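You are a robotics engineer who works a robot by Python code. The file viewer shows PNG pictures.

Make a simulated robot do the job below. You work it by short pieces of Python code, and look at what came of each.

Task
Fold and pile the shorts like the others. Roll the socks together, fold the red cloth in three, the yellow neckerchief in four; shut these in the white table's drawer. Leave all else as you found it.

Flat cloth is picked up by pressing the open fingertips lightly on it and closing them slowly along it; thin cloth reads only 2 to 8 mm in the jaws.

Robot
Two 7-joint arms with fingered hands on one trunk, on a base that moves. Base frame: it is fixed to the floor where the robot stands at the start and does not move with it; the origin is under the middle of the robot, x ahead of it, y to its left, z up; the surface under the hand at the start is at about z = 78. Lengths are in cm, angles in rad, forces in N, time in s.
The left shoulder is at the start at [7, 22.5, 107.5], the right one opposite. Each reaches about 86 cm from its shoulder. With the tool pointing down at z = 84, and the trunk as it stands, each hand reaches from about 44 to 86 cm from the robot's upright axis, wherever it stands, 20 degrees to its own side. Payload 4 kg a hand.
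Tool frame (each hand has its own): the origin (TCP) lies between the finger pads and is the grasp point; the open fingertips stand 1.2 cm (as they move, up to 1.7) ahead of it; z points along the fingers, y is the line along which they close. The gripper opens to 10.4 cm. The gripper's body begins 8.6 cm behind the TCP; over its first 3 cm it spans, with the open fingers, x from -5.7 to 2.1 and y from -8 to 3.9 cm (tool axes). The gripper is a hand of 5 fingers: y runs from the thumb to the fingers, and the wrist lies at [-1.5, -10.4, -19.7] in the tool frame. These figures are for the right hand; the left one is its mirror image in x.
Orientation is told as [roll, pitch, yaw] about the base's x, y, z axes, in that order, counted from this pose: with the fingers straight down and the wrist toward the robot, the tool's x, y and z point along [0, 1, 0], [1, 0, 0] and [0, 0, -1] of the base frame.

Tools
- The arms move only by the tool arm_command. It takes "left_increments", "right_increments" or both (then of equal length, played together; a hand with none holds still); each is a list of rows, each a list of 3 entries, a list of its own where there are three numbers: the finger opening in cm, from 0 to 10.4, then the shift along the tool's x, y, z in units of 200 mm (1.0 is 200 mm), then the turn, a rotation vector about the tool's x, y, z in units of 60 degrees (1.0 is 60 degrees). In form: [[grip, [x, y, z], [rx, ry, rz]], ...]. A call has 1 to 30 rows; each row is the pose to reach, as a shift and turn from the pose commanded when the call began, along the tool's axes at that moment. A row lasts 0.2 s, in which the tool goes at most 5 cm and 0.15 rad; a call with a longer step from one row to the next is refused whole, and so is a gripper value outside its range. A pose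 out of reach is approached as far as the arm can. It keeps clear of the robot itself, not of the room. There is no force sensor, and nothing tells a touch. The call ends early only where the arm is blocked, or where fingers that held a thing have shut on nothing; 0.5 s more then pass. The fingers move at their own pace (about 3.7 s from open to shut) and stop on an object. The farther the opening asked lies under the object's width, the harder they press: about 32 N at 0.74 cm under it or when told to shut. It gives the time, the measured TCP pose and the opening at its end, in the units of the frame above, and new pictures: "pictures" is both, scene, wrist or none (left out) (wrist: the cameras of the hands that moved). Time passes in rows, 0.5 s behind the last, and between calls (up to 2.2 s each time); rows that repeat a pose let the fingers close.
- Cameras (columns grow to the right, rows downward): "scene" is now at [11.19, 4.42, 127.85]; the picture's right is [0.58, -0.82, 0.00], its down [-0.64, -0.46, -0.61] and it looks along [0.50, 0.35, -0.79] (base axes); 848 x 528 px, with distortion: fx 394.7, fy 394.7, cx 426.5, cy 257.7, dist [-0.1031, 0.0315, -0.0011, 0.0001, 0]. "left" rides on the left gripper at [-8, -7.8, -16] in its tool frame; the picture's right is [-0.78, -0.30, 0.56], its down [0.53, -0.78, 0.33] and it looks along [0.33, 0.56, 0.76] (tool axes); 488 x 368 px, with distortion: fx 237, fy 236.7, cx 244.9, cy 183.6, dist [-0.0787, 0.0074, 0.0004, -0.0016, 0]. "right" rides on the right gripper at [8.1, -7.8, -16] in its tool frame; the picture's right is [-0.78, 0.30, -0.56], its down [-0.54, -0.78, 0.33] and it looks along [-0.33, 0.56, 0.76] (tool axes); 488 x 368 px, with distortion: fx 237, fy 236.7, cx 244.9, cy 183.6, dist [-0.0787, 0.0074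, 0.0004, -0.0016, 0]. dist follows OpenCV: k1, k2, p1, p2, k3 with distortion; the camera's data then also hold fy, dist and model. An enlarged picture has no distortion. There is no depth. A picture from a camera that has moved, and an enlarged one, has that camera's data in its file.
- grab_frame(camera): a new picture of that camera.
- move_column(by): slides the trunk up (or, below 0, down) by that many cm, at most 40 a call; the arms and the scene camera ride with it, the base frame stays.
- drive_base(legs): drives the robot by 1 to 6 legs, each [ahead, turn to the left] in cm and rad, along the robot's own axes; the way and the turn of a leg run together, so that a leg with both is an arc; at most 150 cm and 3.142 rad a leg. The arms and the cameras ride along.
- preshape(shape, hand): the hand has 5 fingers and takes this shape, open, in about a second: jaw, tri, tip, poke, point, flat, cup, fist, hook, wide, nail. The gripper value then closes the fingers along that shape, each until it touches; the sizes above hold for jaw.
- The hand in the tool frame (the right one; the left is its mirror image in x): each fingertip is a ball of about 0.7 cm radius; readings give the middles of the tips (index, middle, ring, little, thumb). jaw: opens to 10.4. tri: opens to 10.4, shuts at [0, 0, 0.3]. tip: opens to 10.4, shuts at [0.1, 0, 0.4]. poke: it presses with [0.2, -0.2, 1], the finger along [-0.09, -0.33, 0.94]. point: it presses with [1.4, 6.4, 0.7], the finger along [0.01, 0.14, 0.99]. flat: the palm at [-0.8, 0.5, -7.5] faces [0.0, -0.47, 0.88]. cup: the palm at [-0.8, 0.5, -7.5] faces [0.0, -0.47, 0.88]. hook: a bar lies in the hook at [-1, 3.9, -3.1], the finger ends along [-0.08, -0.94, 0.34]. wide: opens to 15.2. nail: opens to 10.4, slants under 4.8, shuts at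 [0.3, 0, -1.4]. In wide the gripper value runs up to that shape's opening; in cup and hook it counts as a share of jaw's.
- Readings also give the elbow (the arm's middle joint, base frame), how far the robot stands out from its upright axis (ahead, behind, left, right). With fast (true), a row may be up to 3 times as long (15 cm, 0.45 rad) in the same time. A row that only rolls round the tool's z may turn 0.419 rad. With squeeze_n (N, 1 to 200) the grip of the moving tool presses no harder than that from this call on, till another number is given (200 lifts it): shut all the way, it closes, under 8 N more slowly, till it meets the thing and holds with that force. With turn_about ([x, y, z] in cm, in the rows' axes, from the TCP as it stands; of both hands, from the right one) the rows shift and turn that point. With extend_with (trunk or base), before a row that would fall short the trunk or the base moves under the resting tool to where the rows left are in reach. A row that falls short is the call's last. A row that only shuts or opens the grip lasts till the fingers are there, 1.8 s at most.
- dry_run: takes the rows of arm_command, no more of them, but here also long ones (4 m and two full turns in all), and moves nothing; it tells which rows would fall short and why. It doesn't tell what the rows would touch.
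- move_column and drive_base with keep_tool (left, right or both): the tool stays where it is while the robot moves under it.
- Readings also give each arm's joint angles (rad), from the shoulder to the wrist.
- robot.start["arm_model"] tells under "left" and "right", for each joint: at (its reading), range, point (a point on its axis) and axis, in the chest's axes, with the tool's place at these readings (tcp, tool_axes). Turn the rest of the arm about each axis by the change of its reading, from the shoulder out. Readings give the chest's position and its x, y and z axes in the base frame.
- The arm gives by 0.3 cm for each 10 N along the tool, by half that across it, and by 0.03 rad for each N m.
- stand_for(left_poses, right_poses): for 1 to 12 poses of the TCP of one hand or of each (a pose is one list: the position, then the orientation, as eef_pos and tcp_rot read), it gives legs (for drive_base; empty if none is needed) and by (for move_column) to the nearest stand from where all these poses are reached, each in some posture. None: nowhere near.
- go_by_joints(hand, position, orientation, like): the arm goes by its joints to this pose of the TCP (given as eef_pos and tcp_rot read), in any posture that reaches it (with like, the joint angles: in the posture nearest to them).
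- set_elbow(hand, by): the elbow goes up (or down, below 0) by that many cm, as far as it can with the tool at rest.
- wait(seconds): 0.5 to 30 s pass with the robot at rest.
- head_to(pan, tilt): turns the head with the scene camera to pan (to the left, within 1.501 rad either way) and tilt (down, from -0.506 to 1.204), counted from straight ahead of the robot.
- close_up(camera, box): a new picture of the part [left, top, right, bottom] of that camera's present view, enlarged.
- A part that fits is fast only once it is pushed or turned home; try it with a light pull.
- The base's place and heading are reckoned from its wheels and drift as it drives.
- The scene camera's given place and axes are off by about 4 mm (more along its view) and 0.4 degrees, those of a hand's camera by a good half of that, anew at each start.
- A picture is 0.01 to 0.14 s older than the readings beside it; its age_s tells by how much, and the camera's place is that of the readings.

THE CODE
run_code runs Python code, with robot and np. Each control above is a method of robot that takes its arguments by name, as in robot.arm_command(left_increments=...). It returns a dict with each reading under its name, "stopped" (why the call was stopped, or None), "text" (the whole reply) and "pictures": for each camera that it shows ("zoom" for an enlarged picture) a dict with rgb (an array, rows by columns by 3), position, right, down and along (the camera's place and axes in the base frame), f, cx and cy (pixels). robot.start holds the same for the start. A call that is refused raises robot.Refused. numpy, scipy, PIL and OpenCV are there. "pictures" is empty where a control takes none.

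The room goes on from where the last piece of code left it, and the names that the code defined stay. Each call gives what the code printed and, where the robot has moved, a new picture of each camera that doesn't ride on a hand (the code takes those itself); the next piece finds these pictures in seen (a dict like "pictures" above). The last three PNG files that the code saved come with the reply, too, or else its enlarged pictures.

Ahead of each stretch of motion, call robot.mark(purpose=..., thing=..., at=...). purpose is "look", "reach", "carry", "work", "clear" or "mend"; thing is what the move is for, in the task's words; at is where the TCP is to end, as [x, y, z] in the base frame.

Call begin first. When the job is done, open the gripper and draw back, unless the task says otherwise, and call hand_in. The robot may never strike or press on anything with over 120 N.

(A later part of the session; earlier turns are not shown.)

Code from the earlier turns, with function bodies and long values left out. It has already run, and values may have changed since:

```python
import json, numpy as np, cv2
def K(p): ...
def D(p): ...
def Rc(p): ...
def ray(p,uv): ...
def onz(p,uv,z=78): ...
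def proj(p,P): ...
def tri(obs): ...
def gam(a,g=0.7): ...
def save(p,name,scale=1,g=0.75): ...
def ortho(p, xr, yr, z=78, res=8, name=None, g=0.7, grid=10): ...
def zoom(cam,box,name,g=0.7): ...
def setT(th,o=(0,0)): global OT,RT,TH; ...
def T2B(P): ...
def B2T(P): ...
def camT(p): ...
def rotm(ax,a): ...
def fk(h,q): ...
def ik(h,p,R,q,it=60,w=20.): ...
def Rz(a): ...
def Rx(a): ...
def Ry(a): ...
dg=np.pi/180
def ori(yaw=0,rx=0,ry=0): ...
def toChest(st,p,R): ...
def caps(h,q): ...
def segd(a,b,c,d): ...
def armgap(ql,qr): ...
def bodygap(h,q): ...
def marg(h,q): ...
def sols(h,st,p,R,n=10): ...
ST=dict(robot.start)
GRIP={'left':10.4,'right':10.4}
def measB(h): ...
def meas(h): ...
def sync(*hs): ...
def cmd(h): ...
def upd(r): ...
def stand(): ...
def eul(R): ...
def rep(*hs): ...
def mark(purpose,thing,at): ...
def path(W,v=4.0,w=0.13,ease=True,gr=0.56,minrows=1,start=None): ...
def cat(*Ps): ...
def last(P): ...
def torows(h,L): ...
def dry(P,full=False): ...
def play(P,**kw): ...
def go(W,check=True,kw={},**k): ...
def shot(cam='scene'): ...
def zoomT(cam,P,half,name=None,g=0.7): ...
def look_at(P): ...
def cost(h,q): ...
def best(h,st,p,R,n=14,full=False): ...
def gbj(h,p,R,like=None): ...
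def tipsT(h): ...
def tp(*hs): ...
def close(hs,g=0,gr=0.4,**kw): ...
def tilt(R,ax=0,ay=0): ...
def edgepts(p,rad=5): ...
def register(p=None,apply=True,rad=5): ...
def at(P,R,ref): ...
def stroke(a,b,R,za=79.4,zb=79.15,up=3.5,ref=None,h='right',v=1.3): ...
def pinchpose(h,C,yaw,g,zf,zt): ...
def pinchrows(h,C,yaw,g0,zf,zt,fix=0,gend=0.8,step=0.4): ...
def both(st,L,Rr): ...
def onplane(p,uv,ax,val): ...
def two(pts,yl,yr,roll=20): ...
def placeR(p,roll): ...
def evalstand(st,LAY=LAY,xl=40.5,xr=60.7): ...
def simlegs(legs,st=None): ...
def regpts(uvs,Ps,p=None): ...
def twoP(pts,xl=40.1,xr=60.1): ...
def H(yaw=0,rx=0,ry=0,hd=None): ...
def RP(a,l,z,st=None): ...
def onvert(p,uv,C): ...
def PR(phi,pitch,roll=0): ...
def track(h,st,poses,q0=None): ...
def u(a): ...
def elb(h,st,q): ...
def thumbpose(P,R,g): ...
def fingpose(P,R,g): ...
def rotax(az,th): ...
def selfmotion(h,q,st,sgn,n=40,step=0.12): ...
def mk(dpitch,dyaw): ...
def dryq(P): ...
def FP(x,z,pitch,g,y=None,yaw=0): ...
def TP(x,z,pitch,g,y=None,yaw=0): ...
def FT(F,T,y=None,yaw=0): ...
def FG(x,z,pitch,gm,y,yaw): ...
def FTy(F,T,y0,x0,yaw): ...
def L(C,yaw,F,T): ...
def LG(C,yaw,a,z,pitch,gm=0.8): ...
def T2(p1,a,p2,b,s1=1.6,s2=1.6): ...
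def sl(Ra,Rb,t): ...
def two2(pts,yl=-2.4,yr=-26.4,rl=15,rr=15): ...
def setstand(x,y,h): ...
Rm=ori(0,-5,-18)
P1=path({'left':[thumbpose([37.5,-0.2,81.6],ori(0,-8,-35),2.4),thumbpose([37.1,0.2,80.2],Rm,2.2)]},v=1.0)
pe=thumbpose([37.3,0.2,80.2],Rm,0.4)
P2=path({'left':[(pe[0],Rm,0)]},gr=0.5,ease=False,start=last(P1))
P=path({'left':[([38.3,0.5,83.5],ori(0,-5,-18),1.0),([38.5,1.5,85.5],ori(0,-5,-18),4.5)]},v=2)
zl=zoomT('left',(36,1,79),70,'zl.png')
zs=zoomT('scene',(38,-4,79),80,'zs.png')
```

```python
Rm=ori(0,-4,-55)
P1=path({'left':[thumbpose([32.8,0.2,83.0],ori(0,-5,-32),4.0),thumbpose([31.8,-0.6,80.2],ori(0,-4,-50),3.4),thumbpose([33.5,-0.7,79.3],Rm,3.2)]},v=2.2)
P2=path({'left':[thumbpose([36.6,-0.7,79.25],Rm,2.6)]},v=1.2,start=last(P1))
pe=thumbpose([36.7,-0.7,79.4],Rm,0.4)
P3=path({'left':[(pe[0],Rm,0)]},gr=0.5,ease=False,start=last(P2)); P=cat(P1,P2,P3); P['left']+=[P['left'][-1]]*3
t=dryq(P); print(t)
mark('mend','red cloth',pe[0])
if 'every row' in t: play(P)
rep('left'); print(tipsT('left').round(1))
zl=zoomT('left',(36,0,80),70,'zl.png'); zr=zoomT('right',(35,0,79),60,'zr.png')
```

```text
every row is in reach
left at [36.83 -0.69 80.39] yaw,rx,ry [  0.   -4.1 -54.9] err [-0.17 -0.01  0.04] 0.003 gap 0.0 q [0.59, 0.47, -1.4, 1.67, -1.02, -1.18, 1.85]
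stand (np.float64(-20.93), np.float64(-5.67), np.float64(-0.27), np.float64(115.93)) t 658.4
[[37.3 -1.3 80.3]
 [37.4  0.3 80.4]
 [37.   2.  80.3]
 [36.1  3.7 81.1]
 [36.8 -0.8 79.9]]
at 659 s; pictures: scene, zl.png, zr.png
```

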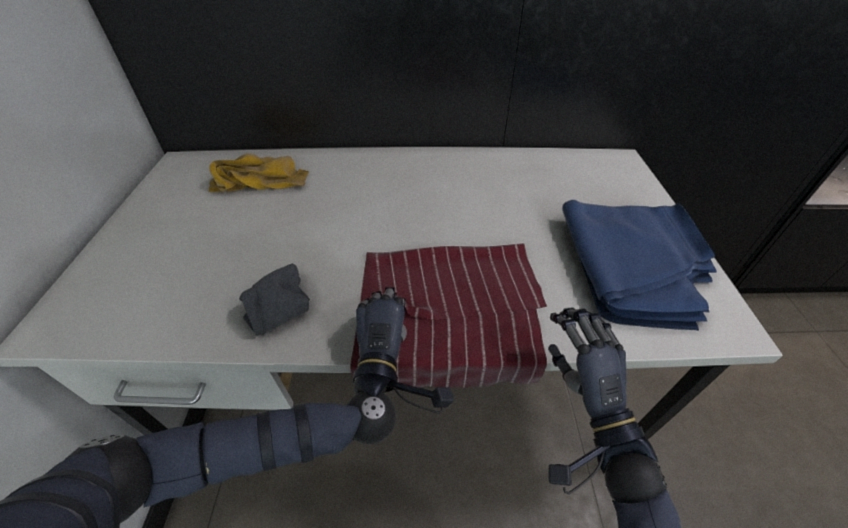

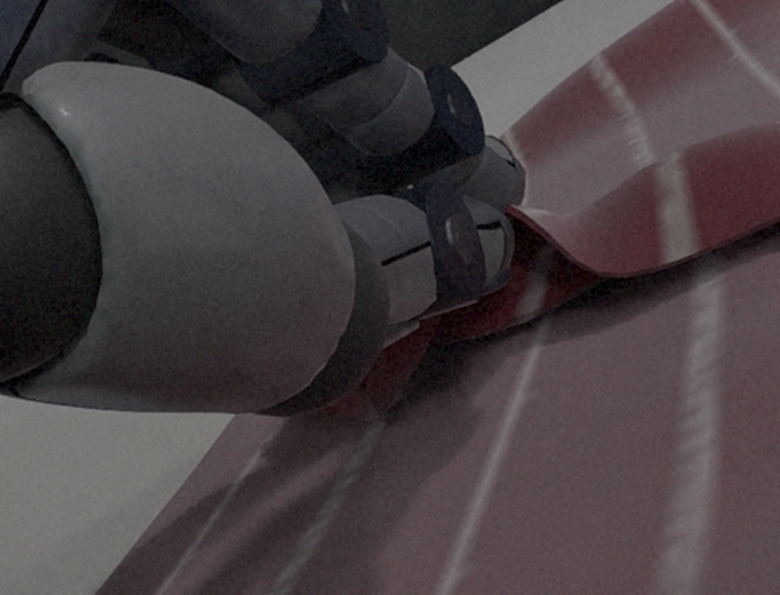

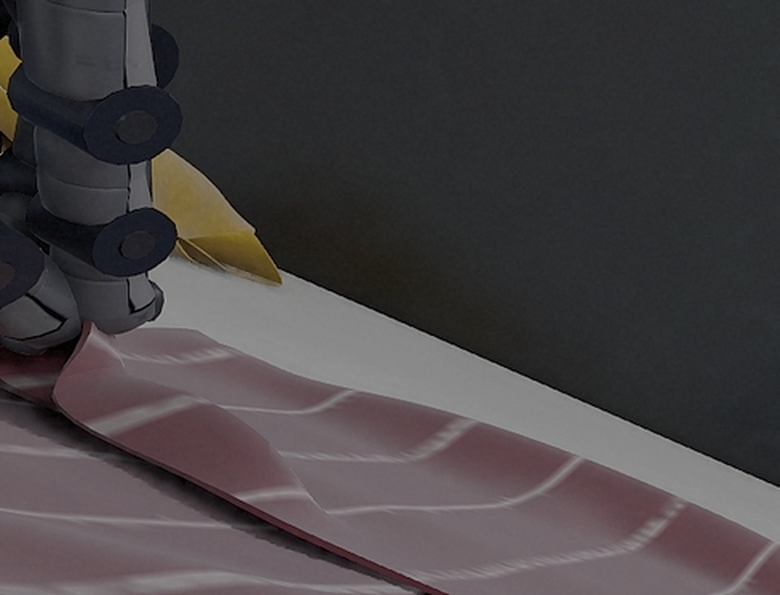

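```python
P=path({'left':[([38.5,0.3,83.8],ori(0,-4,-45))]},v=1.5)
mark('mend','red cloth',P['left'][-1][0]); play(P); rep('left')
zl=zoomT('left',(37,0,81),80,'zl.png'); zr=zoomT('right',(35,0,81),60,'zr.png')
```

```text
left at [38.33  0.35 83.93] yaw,rx,ry [  0.   -4.2 -45.1] err [-0.17  0.05  0.13] 0.003 gap 0.0 q [0.68, 0.53, -1.33, 1.83, -0.66, -1.16, 1.62]
stand (np.float64(-20.94), np.float64(-5.67), np.float64(-0.28), np.float64(115.87)) t 659.8
at 660 s; pictures: scene, zl.png, zr.png
```

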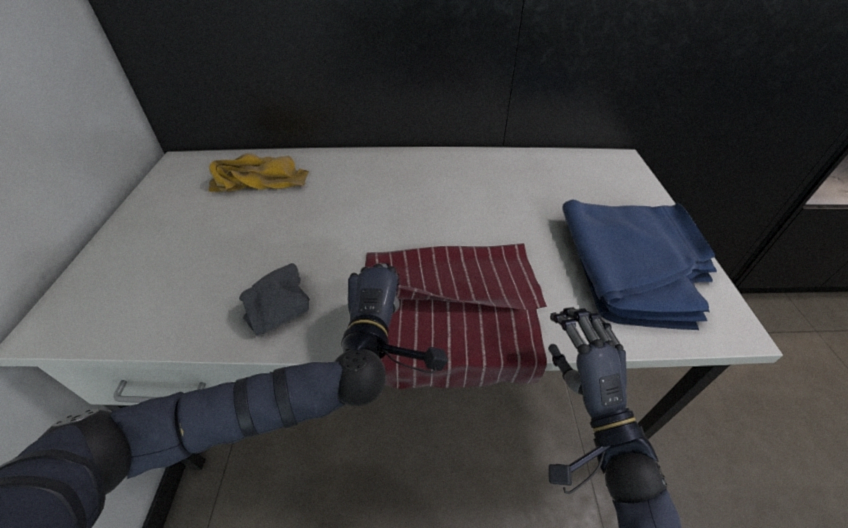

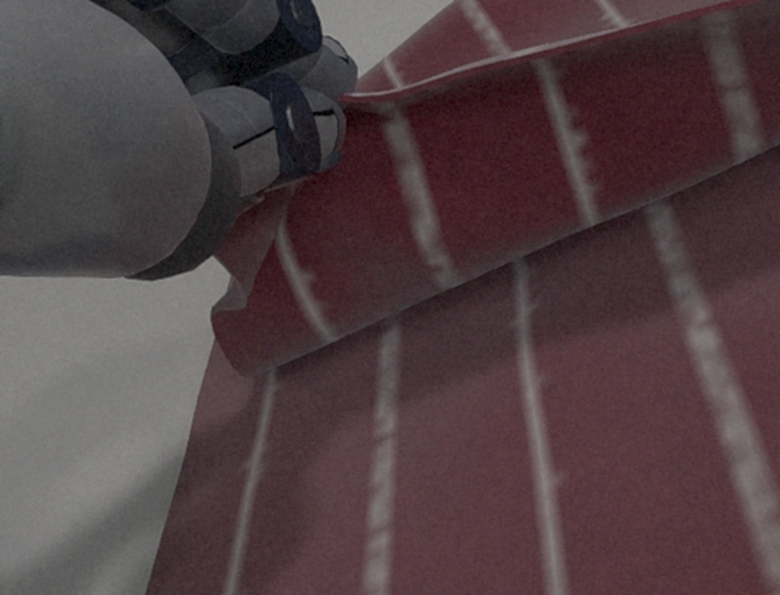

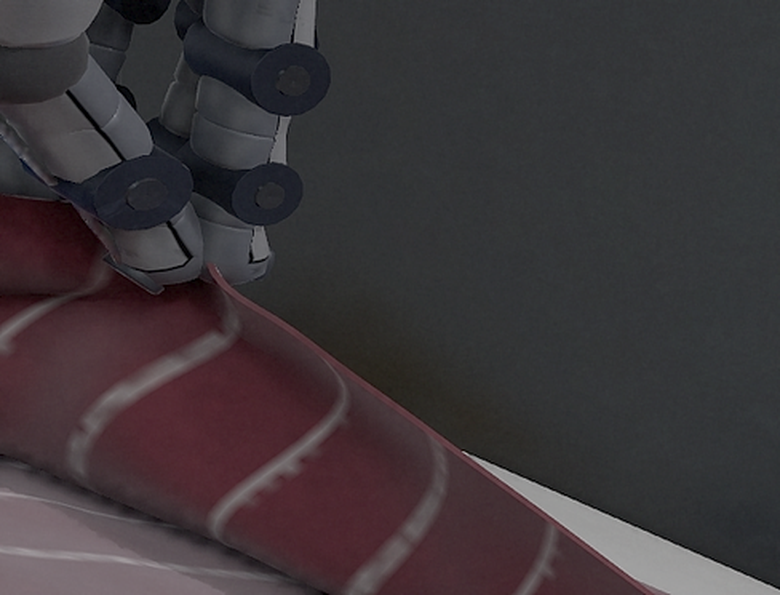

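```python
def cir(th,r=13.3): return np.array([50,-3.5,78.5])+r*np.array([-0.893*np.cos(th*dg),0.449*np.cos(th*dg),np.sin(th*dg)])
W={'left':[(cir(50),ori(0,-12,-32)),(cir(72),ori(0,-18,-18)),(cir(90),ori(0,-22,-8))]}
P=path(W,v=2.0); t=dryq(P); print(t)
mark('mend','red cloth',cir(90))
if 'every row' in t: play(P)
rep('left')
p=shot(); zs=zoomT('scene',(42,-10,80),150,'zs.png'); ortho(zs,(14,66),(-36,16),78.5,14,'o.png',grid=5); save(shot('left'),'l.png',1.6)
```

```text
every row is in reach
left at [49.85 -3.56 91.94] yaw,rx,ry [ -0.1 -22.1  -7.9] err [-0.15 -0.06  0.14] 0.003 gap 0.0 q [1.18, 0.38, -1.17, 1.34, 0.74, -0.94, 1.07]
stand (np.float64(-20.91), np.float64(-5.69), np.float64(-0.28), np.float64(115.92)) t 662.3
at 664 s; pictures: scene, zs.png, o.png, l.png
```

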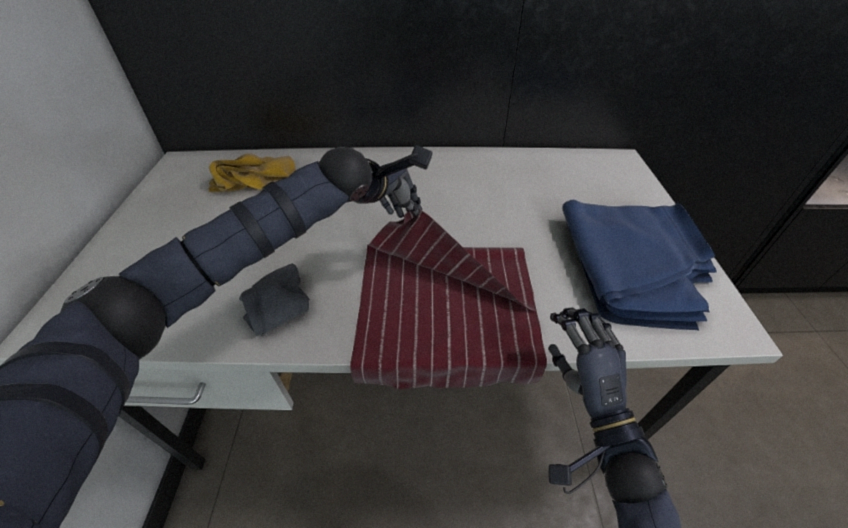

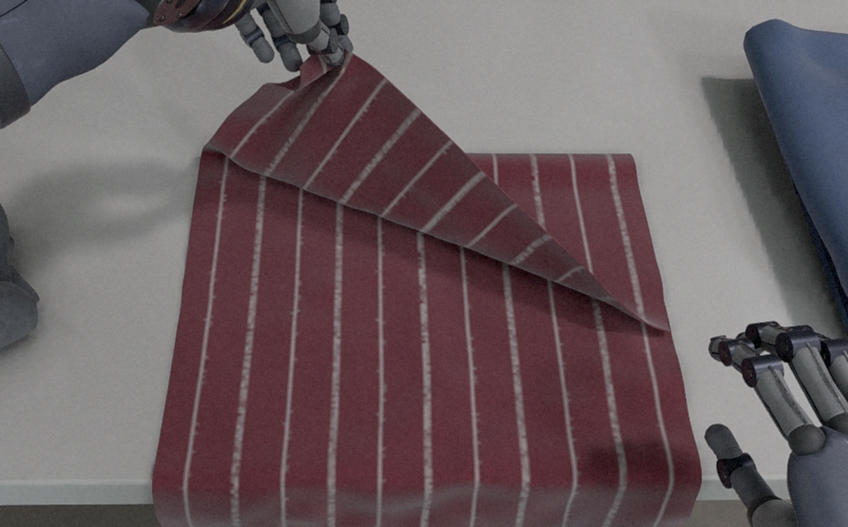

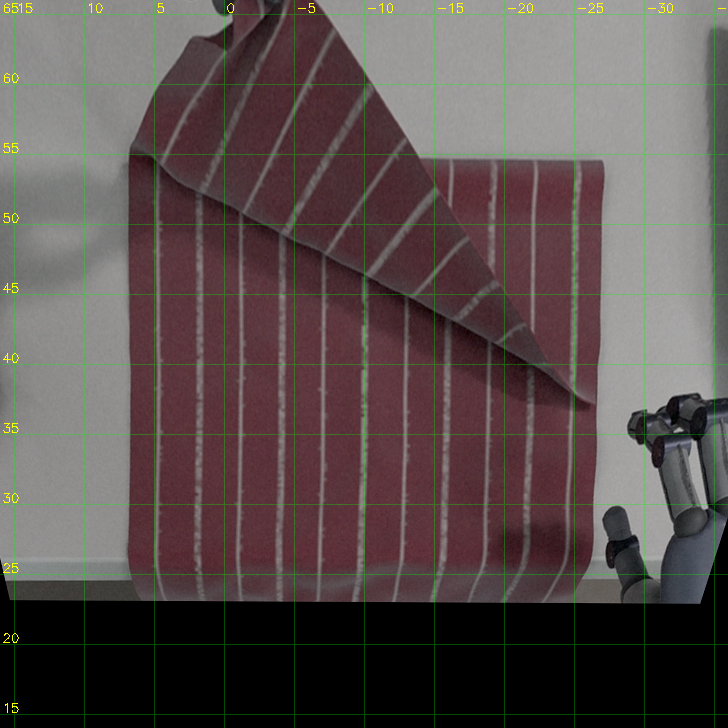

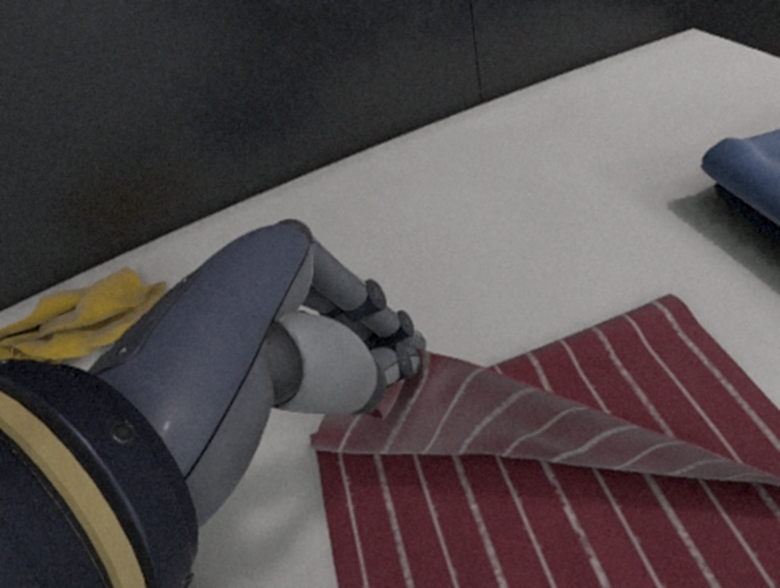

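```python
W={'left':[([46.3,-1.6,91.2],ori(0,-16,-14)),([41.8,0.4,88.2],ori(0,-10,-24)),([38.3,1.5,84],ori(0,-4,-34)),([37.0,1.8,81.0],ori(0,0,-40))]}
P=path(W,v=2.0); t=dryq(P); print(t)
mark('mend','red cloth',[37,1.8,81])
if 'every row' in t: play(P)
rep('left')
p=shot(); zs=zoomT('scene',(42,-10,80),150,'zs.png'); ortho(zs,(14,66),(-36,16),78.5,14,'o.png',grid=5); zl=zoomT('left',(37,4,80),80,'zl.png')
```

```text
every row is in reach
left at [36.8   1.79 81.12] yaw,rx,ry [ -0.3  -0.1 -39.8] err [-0.2  -0.01  0.12] 0.006 gap 0.0 q [0.74, 0.55, -1.44, 1.84, -0.55, -1.26, 1.62]
stand (np.float64(-20.93), np.float64(-5.67), np.float64(-0.27), np.float64(115.86)) t 667.5
at 667 s; pictures: scene, zs.png, o.png, zl.png
```

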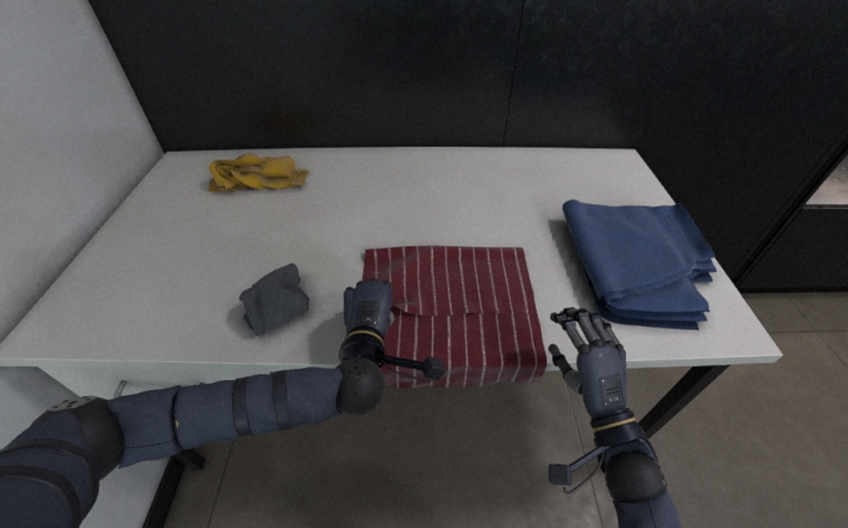

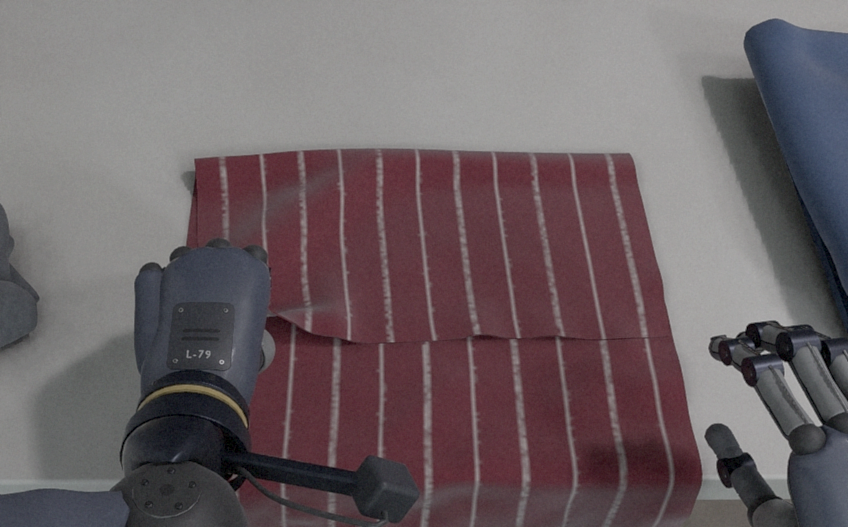

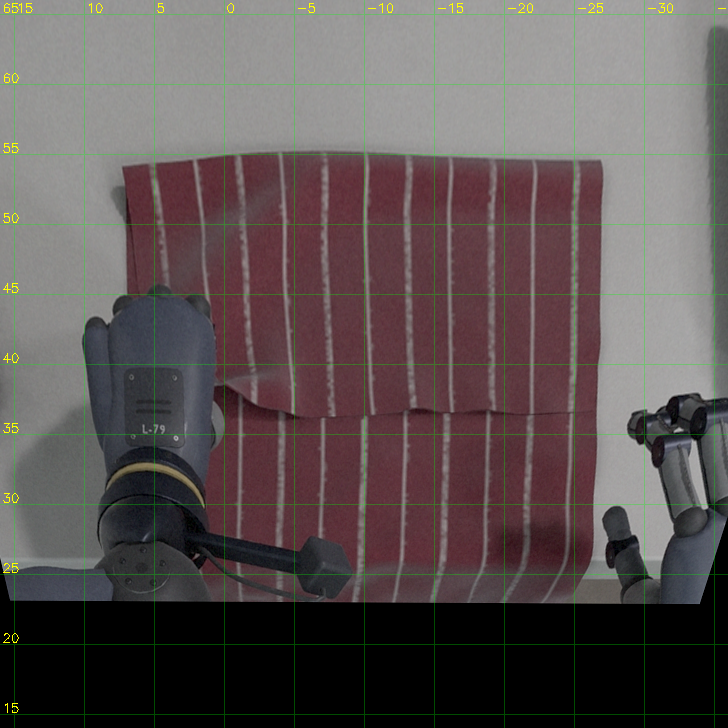

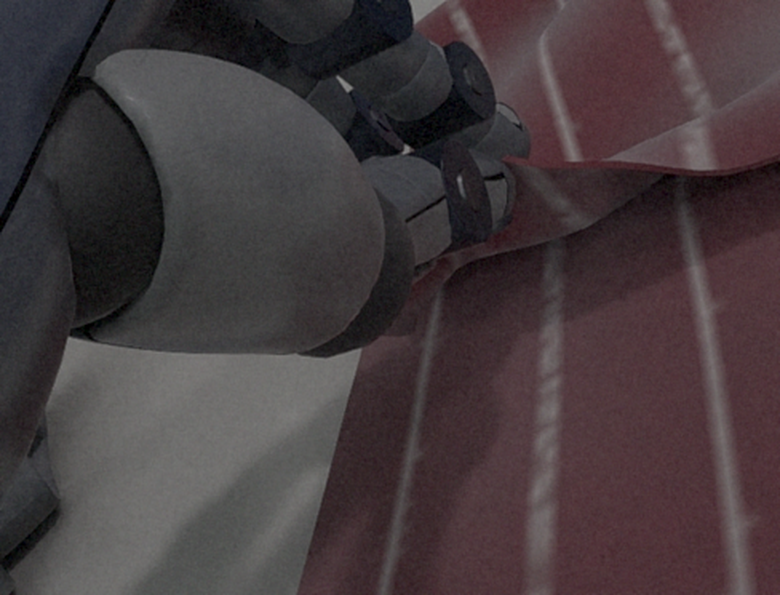

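```python
RLe=ori(0,-10,-84); RRe=ori(0,10,-84)
P1=path({'left':[([36.6,2.2,81.2],ori(0,0,-42),2.2),([33.5,2.8,83],ori(0,-3,-50),3.2)]},v=2.2)
W={'left':[([25,4,85],ori(0,-8,-66),4.6),([18.8,4.8,82.5],ori(0,-10,-78),5.6),([18.3,5.0,76.0],RLe,6.2)],
   'right':[([23,-25.5,85],ori(0,13,-72),4.8),([18.8,-24.8,82.5],ori(0,10,-79),5.6),([18.3,-24.5,76.0],RRe,6.2)]}
P2=path(W,start={'left':P1['left'][-1],'right':(*cmd('right'),GRIP['right'])},v=3)
P1['right']=[(*cmd('right'),GRIP['right'])]*len(P1['left'])
P=cat(P1,P2); t=dryq(P); print(t)
if 'every row' in t:
    mark('reach','red cloth',[18.3,5,76]); play(P)
rep(); print(tipsT('left').round(1),tipsT('right').round(1))
zs=zoomT('scene',(35,-10,78),160,'zs.png'); zl=zoomT('left',(25,2,75),100,'zl.png'); zr=zoomT('right',(25,-22,75),100,'zr.png')
```

```text
every row is in reach
left at [18.1   4.97 76.13] yaw,rx,ry [  0.1  -9.9 -83.9] err [-0.2  -0.03  0.13] 0.003 gap 6.12 q [0.36, 0.56, -1.75, 1.48, -1.79, -1.75, 2.28]
right at [ 18.18 -24.55  76.04] yaw,rx,ry [  0.   10.1 -84.4] err [-0.12 -0.05  0.04] 0.007 gap 6.04 q [-0.47, 0.07, -0.04, 1.48, -0.08, 1.11, 0.14]
stand (np.float64(-20.93), np.float64(-5.69), np.float64(-0.28), np.float64(115.88)) t 671.6
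[[18.8  4.2 79.9]
 [19.1  6.  79.9]
 [19.   7.8 79.9]
 [18.1  9.4 80.1]
 [17.9  4.9 72.2]] [[ 18.8 -23.9  79.7]
 [ 19.2 -25.5  79.7]
 [ 19.1 -27.3  79.7]
 [ 18.1 -29.   80.1]
 [ 18.1 -24.5  72.1]]
at 672 s; pictures: scene, zs.png, zl.png, zr.png
```

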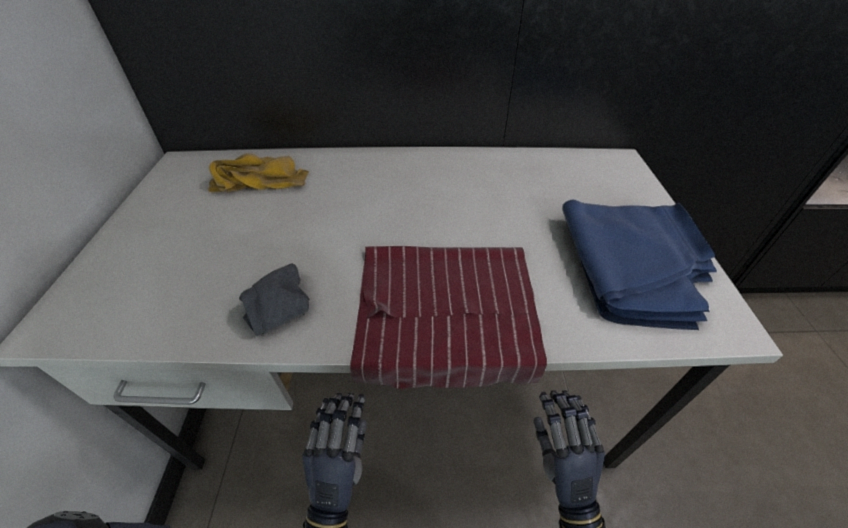

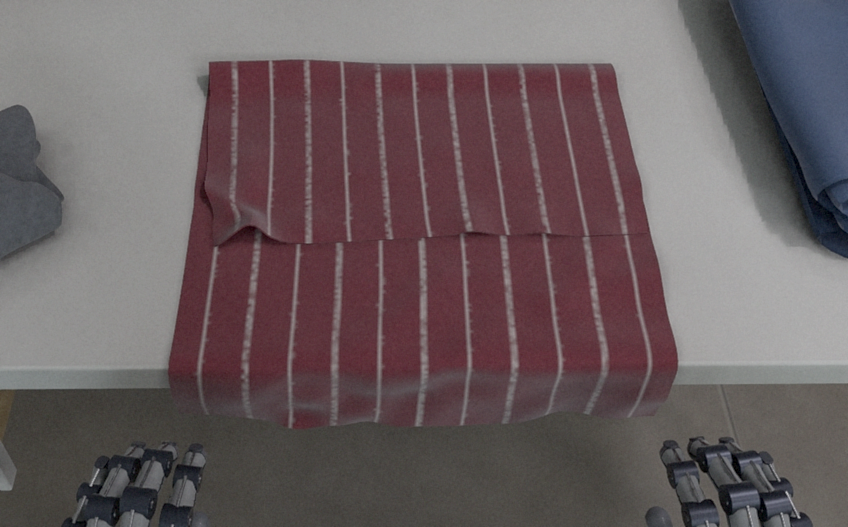

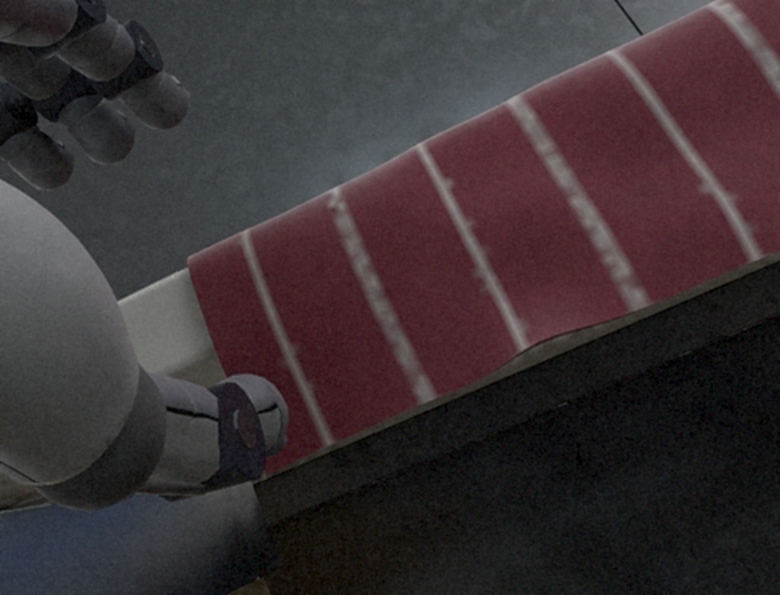

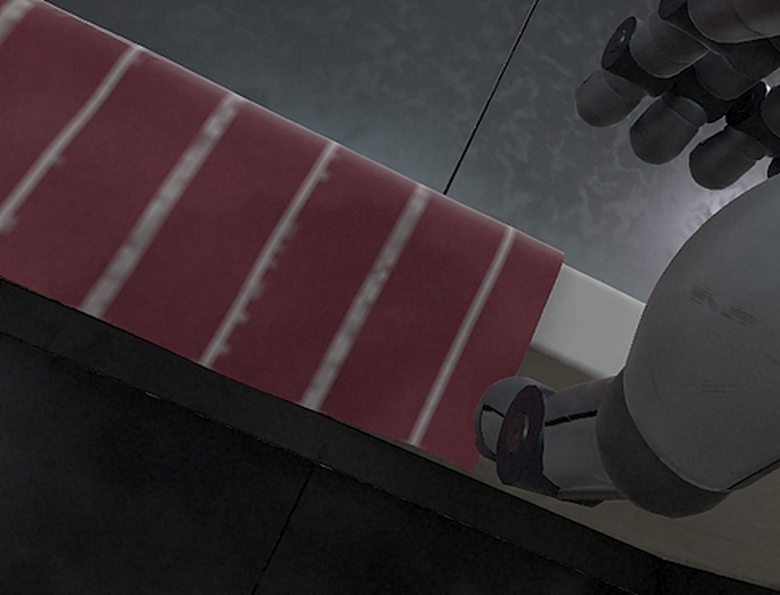

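```python
print('L s1',T2(zl,(329,444),zs,(206,415),1.6,1),'s2',T2(zl,(428,401),zs,(246,418),1.6,1),'s3',T2(zl,(523,350),zs,(291,428),1.6,1))
print('R s11',T2(zr,(413,444),zs,(630,417),1.6,1),'s10',T2(zr,(312,408),zs,(587,414),1.6,1),'corner',T2(zr,(474,470),zs,(652,416),1.6,1))
print('edge',onplane(zl,[np.array((190,262))/1.6],0,26),onplane(zr,[np.array((563,258))/1.6],0,26))
print('table under edge',onplane(zr,[np.array((600,380))/1.6],0,26.2), 'apron?',onplane(zr,[np.array((600,525))/1.6],2,75))
ortho(zs,(14,66),(-36,16),78.5,14,'o.png',grid=5);
```

```text
L s1 (array([26.09,  5.11, 71.97]), [0.02, 0.02]) s2 (array([25.86,  2.22, 71.97]), [0.12, 0.12]) s3 (array([25.03, -0.75, 72.12]), [0.06, 0.06])
R s11 (array([ 25.96, -24.23,  71.66]), [0.1, 0.1]) s10 (array([ 26.27, -21.36,  71.5 ]), [0.06, 0.06]) corner (array([ 26.01, -25.94,  71.64]), [0.05, 0.05])
edge [[26.    6.88 78.34]] [[ 26.   -26.12  78.14]]
table under edge [[ 26.2  -28.65  75.31]] apron? [[ 78.06 -51.39  75.  ]]
at 672 s; pictures: o.png
```

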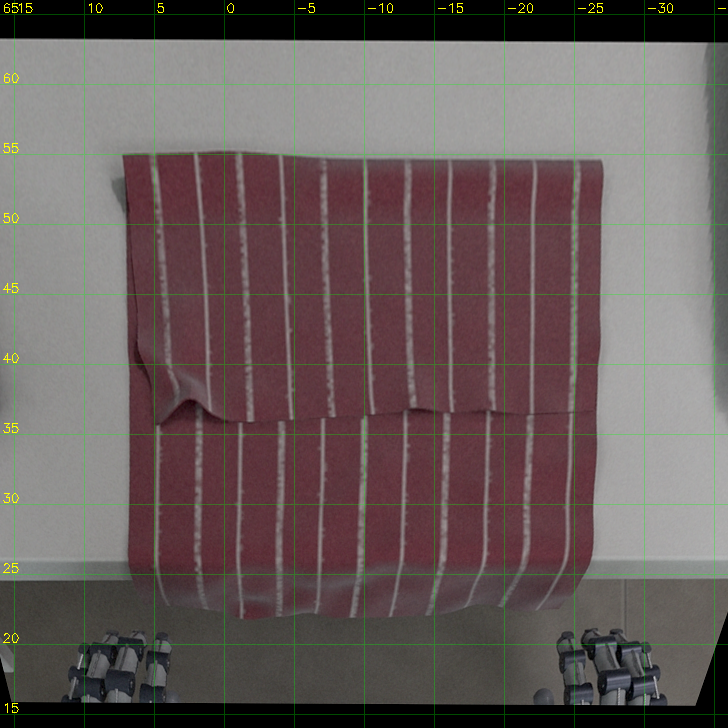

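```python
def scoopW(pts,yl,yr,roll=10):
    return {'left':[thumbpose([x,yl,z],ori(0,-roll,p),g) for x,z,p,g in pts],'right':[thumbpose([x,yr,z],ori(0,roll,p),g) for x,z,p,g in pts]}
for pit in (-95,-103,-112):
    W=scoopW([(23,70.2,pit+5,7.2),(27.8,70.4,pit,7.6),(27.6,72.6,pit,6.2),(24,73.5,pit,5),(22.3,76.8,pit+12,2.5)],4.6,-23.7)
    P=path(W,v=1.5); print(pit,dryq(P))
    for h in P:
        tr=track(h,stand(),[(p,R) for p,R,g in P[h]],ST[h+'_joint angles']); print(h,[ (np.round(q,2).tolist(),round(e,2)) for q,e in tr[6::8]])
```

```text
-95 every row is in reach
left [([0.46, 0.36, -1.68, 1.0, -1.79, -1.8, 2.54], np.float64(0.0)), ([0.43, 0.51, -1.72, 1.36, -1.81, -1.76, 2.34], np.float64(0.0))]
right [([-0.09, 0.03, -0.05, 1.02, -0.09, 1.37, 0.11], np.float64(0.0)), ([-0.32, 0.05, -0.05, 1.38, -0.09, 1.18, 0.13], np.float64(0.0))]
-103 every row is in reach
left [([0.44, 0.25, -1.67, 0.76, -1.85, -1.94, 2.63], np.float64(0.01)), ([0.43, 0.49, -1.72, 1.3, -1.86, -1.82, 2.35], np.float64(0.0))]
right [([0.03, 0.03, -0.05, 0.8, -0.09, 1.63, 0.08], np.float64(0.02)), ([-0.29, 0.04, -0.05, 1.32, -0.09, 1.29, 0.11], np.float64(0.0))]
-112 every row is in reach
left [([0.27, -0.01, -0.59, 0.36, -2.83, -1.98, 2.95], np.float64(0.26)), ([-0.02, 0.16, -0.63, 0.98, -2.81, -1.66, 2.82], np.float64(0.0))]
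right [([0.23, 0.03, -0.12, 0.39, -0.04, 1.98, 0.02], np.float64(0.14)), ([-0.12, 0.07, -0.12, 1.01, -0.03, 1.64, 0.04], np.float64(0.0))]
at 672 s; pictures: scene
```

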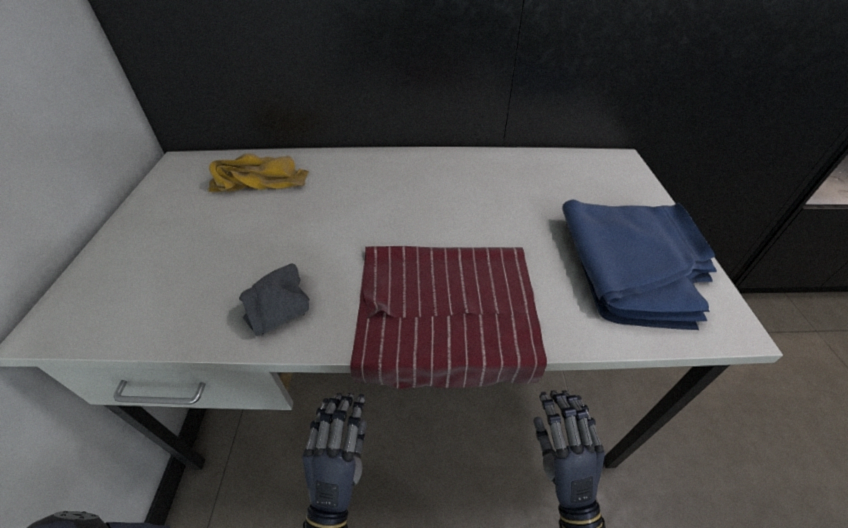

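```python
W=scoopW([(22.5,70.2,-97,7.6),(25.5,70.0,-102,8.1),(27.8,70.3,-103,8.0),(27.7,72.3,-103,6.2),(25.2,72.9,-103,5.2),(23.0,74.6,-100,3.8)],4.6,-23.8)
P=path(W,v=1.3); t=dryq(P); print(t)
print([(p+R@np.array([0,g/2+0.7,0.4]))[[0,2]].round(1).tolist() for p,R,g in P['left']])
if 'every row' in t:
    mark('reach','red cloth',P['left'][-1][0]); play(P)
rep(); print(tipsT('left').round(1),tipsT('right').round(1))
zs=zoomT('scene',(26,-10,77),130,'zs.png'); zl=zoomT('left',(23.5,3,75.5),90,'zl.png'); zr=zoomT('right',(23.5,-22.5,75.5),90,'zr.png')
```

```text
every row is in reach
[[19.3, 79.6], [19.8, 79.4], [20.6, 79.2], [21.5, 79.2], [22.4, 79.3], [23.5, 79.4], [24.9, 79.4], [25.8, 79.5], [25.9, 79.6], [26.0, 79.7], [26.1, 79.8], [25.7, 79.7], [24.2, 79.5], [23.3, 79.4], [22.6, 79.5], [22.3, 79.7], [22.2, 79.8]]
left at [22.13  4.69 77.28] yaw,rx,ry [ -0.   -9.9 -99.9] err [-0.12  0.04  0.12] 0.003 gap 3.67 q [0.35, 0.42, -1.57, 1.14, -2.0, -1.83, 2.43]
right at [ 22.15 -23.89  77.23] yaw,rx,ry [ 1.000e-01  1.020e+01 -1.003e+02] err [-0.1  -0.04  0.07] 0.006 gap 3.59 q [-0.19, 0.16, -0.24, 1.16, 0.11, 1.46, -0.03]
stand (np.float64(-20.93), np.float64(-5.67), np.float64(-0.27), np.float64(115.92)) t 675.5
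[[21.9  4.  79.9]
 [22.1  5.7 79.9]
 [22.2  7.4 79.9]
 [21.2  9.1 79.9]
 [22.9  4.6 74.8]] [[ 22.  -23.2  79.8]
 [ 22.2 -24.8  79.9]
 [ 22.2 -26.7  79.9]
 [ 21.2 -28.3  79.9]
 [ 22.9 -23.8  74.7]]
at 676 s; pictures: scene, zs.png, zl.png, zr.png
```

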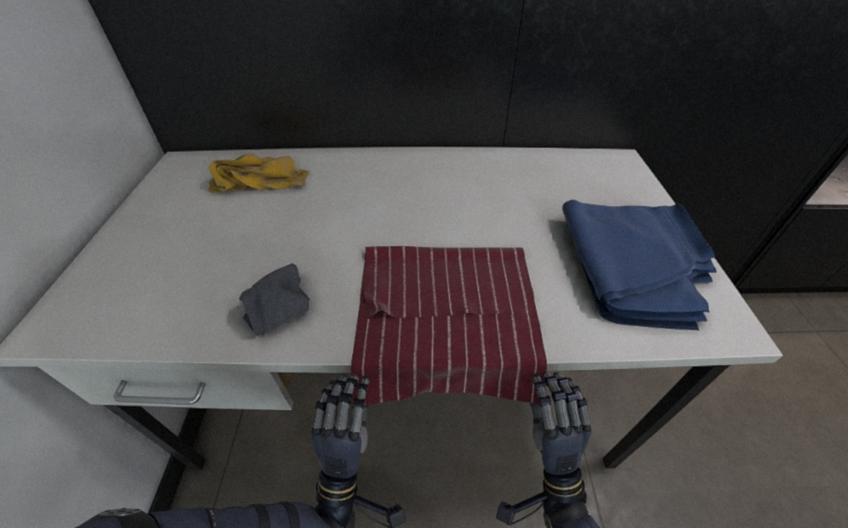

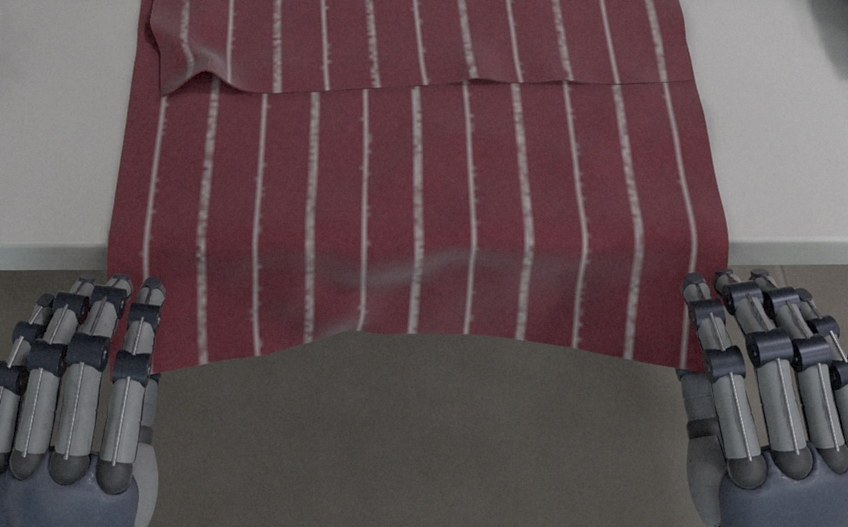

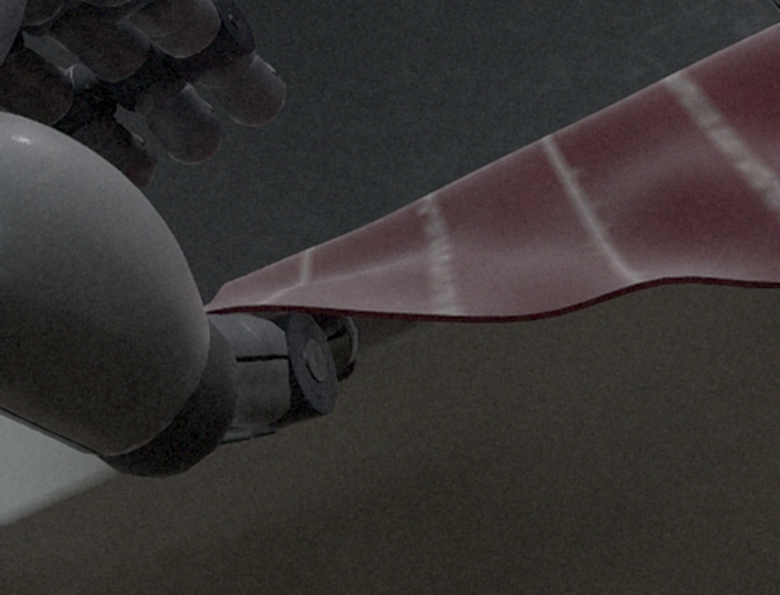

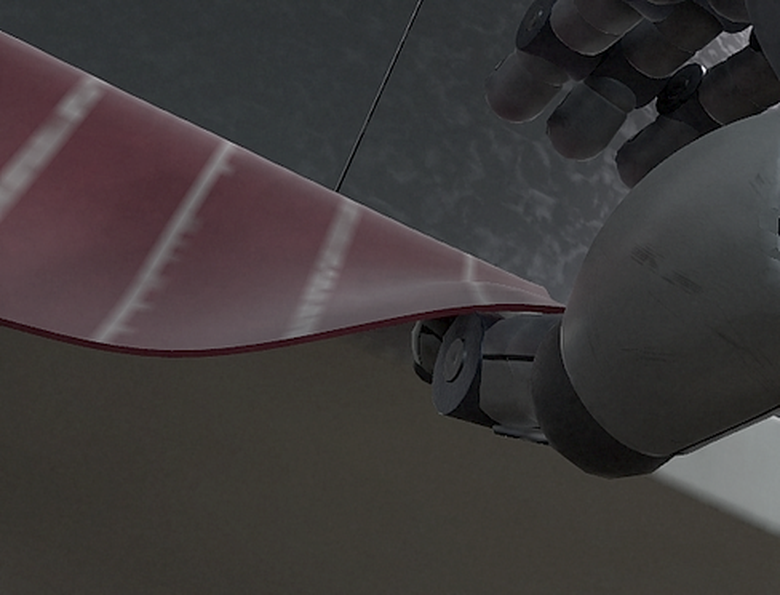

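```python
W=scoopW([(22.4,76.0,-94,1.6),(22.4,76.6,-92,0.4)],4.6,-23.8)
for h in W: W[h][-1]=(W[h][-1][0],W[h][-1][1],0)
P=path(W,gr=0.5,ease=False)
for h in P: P[h]+=[P[h][-1]]*3
F=path(two2([(23.2,82.5,-80),(26.5,88,-62),(32,91.3,-42),(38.5,91.8,-24),(44.5,89,-8),(48.2,84.8,3),(49.7,80.9,9)],4.6,-23.8,10,10),v=2.6,start=last(P))
t=dryq(cat(P,F)); print(t)
for h in F:
    tr=track(h,stand(),[(p,R) for p,R,g in F[h]],ST[h+'_joint angles']); print(h,[ (np.round(q,2).tolist(),round(e,2)) for q,e in tr[::4]+tr[-1:]])
if 'every row' in t:
    mark('reach','red cloth',P['left'][-1][0]); play(P); rep()
    zl=zoomT('left',(22.5,3,77),90,'zl.png'); zr=zoomT('right',(22.5,-22.5,77),90,'zr.png')
```

```text
every row is in reach
left [([0.34, 0.54, -1.57, 1.41, -1.9, -1.67, 2.34], np.float64(0.01)), ([0.42, 0.79, -1.44, 2.08, -1.35, -1.27, 1.93], np.float64(0.02)), ([0.76, 0.78, -1.21, 2.19, -0.22, -1.19, 1.47], np.float64(0.01)), ([1.08, 0.6, -1.17, 1.67, 0.57, -1.13, 1.11], np.float64(0.01)), ([1.15, 0.34, -1.19, 1.03, 0.92, -1.05, 0.74], np.float64(0.01)), ([1.15, 0.32, -1.19, 0.97, 0.94, -1.05, 0.71], np.float64(0.0))]
right [([-0.33, 0.19, -0.22, 1.43, 0.15, 1.15, -0.03], np.float64(0.0)), ([-0.46, 0.18, -0.1, 2.11, 0.27, 0.16, -0.09], np.float64(0.01)), ([0.04, -0.01, 0.02, 2.22, 0.19, -0.99, -0.02], np.float64(0.01)), ([0.56, -0.01, 0.02, 1.68, 0.14, -1.43, 0.06], np.float64(0.0)), ([0.82, -0.01, 0.02, 1.04, 0.13, -1.36, 0.06], np.float64(0.01)), ([0.84, -0.01, 0.02, 0.99, 0.13, -1.34, 0.05], np.float64(0.0))]
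left at [21.98  4.66 77.63] yaw,rx,ry [ -0.   -9.9 -92.3] err [-0.09  0.01  0.09] 0.005 gap 0.08 q [0.34, 0.51, -1.57, 1.33, -1.93, -1.71, 2.37]
right at [ 21.92 -23.86  77.56] yaw,rx,ry [  0.   10.1 -92.1] err [-0.15 -0.01  0.02] 0.002 gap 0.0 q [-0.29, 0.22, -0.29, 1.35, 0.21, 1.24, -0.08]
stand (np.float64(-20.93), np.float64(-5.67), np.float64(-0.27), np.float64(115.92)) t 678.6
at 679 s; pictures: scene, zl.png, zr.png
```

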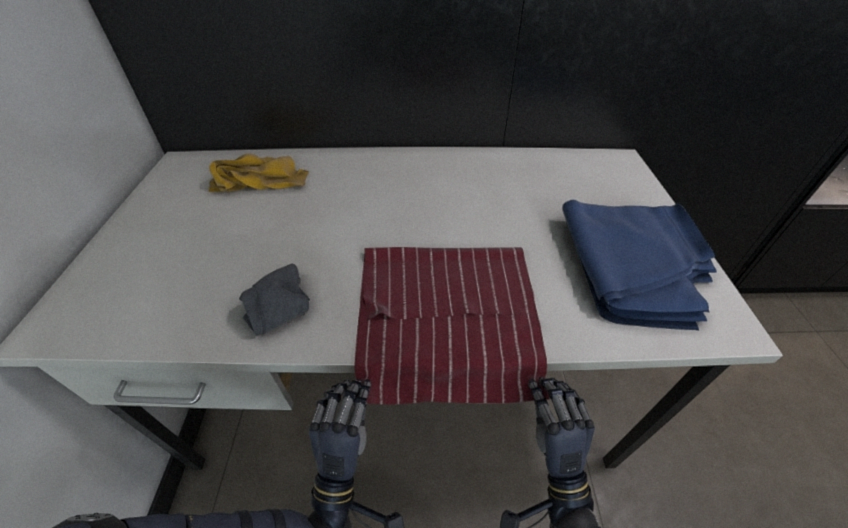

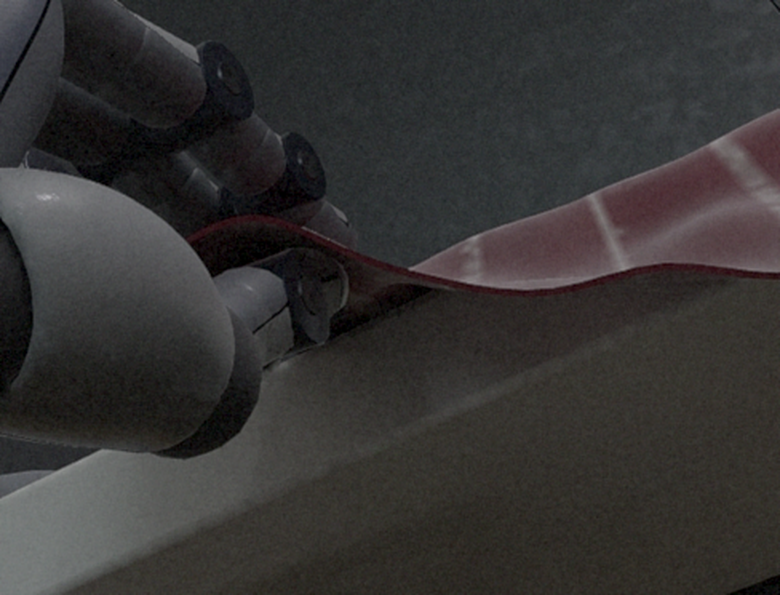

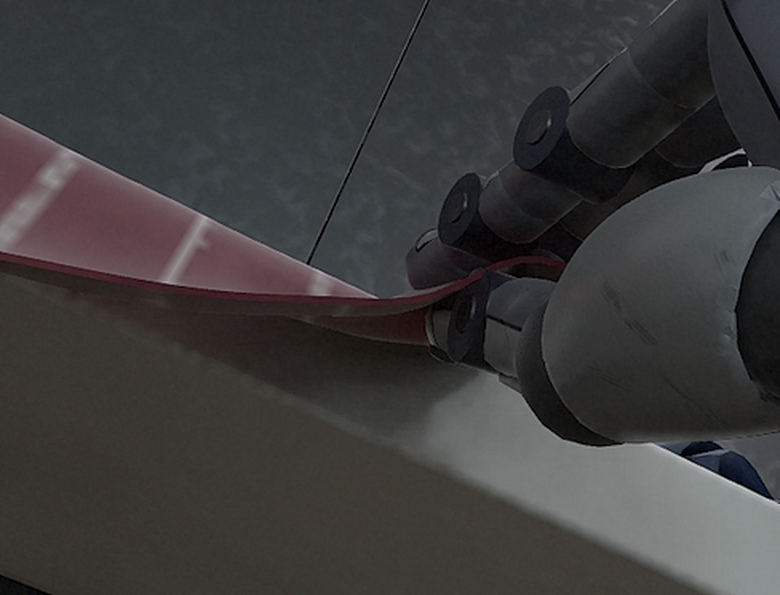

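```python
F=path(two2([(23.0,82.5,-80),(26.2,87.8,-62),(31.6,91.0,-42),(38,91.5,-24),(44,88.8,-8),(47.7,84.8,3),(49.2,81.0,9)],4.6,-23.8,10,10),v=2.6)
mark('work','red cloth',[49.2,4.6,81]); play(F); rep()
zs=zoomT('scene',(44,-10,79),140,'zs.png'); ortho(zs,(24,66),(-36,16),79,14,'o.png',grid=5); zl=zoomT('left',(48,2,80),90,'zl.png')
```

```text
left at [49.1   4.52 81.09] yaw,rx,ry [ -0.1 -10.1   8.9] err [-0.1  -0.08  0.09] 0.003 gap 0.0 q [1.14, 0.34, -1.18, 1.02, 0.92, -1.06, 0.73]
right at [ 49.11 -23.79  81.12] yaw,rx,ry [ 0.  10.1  9. ] err [-0.09  0.01  0.12] 0.002 gap 0.0 q [0.86, 0.19, -0.36, 1.04, 0.45, -1.3, 0.27]
stand (np.float64(-20.92), np.float64(-5.68), np.float64(-0.28), np.float64(115.86)) t 683.5
at 684 s; pictures: scene, zs.png, o.png, zl.png
```

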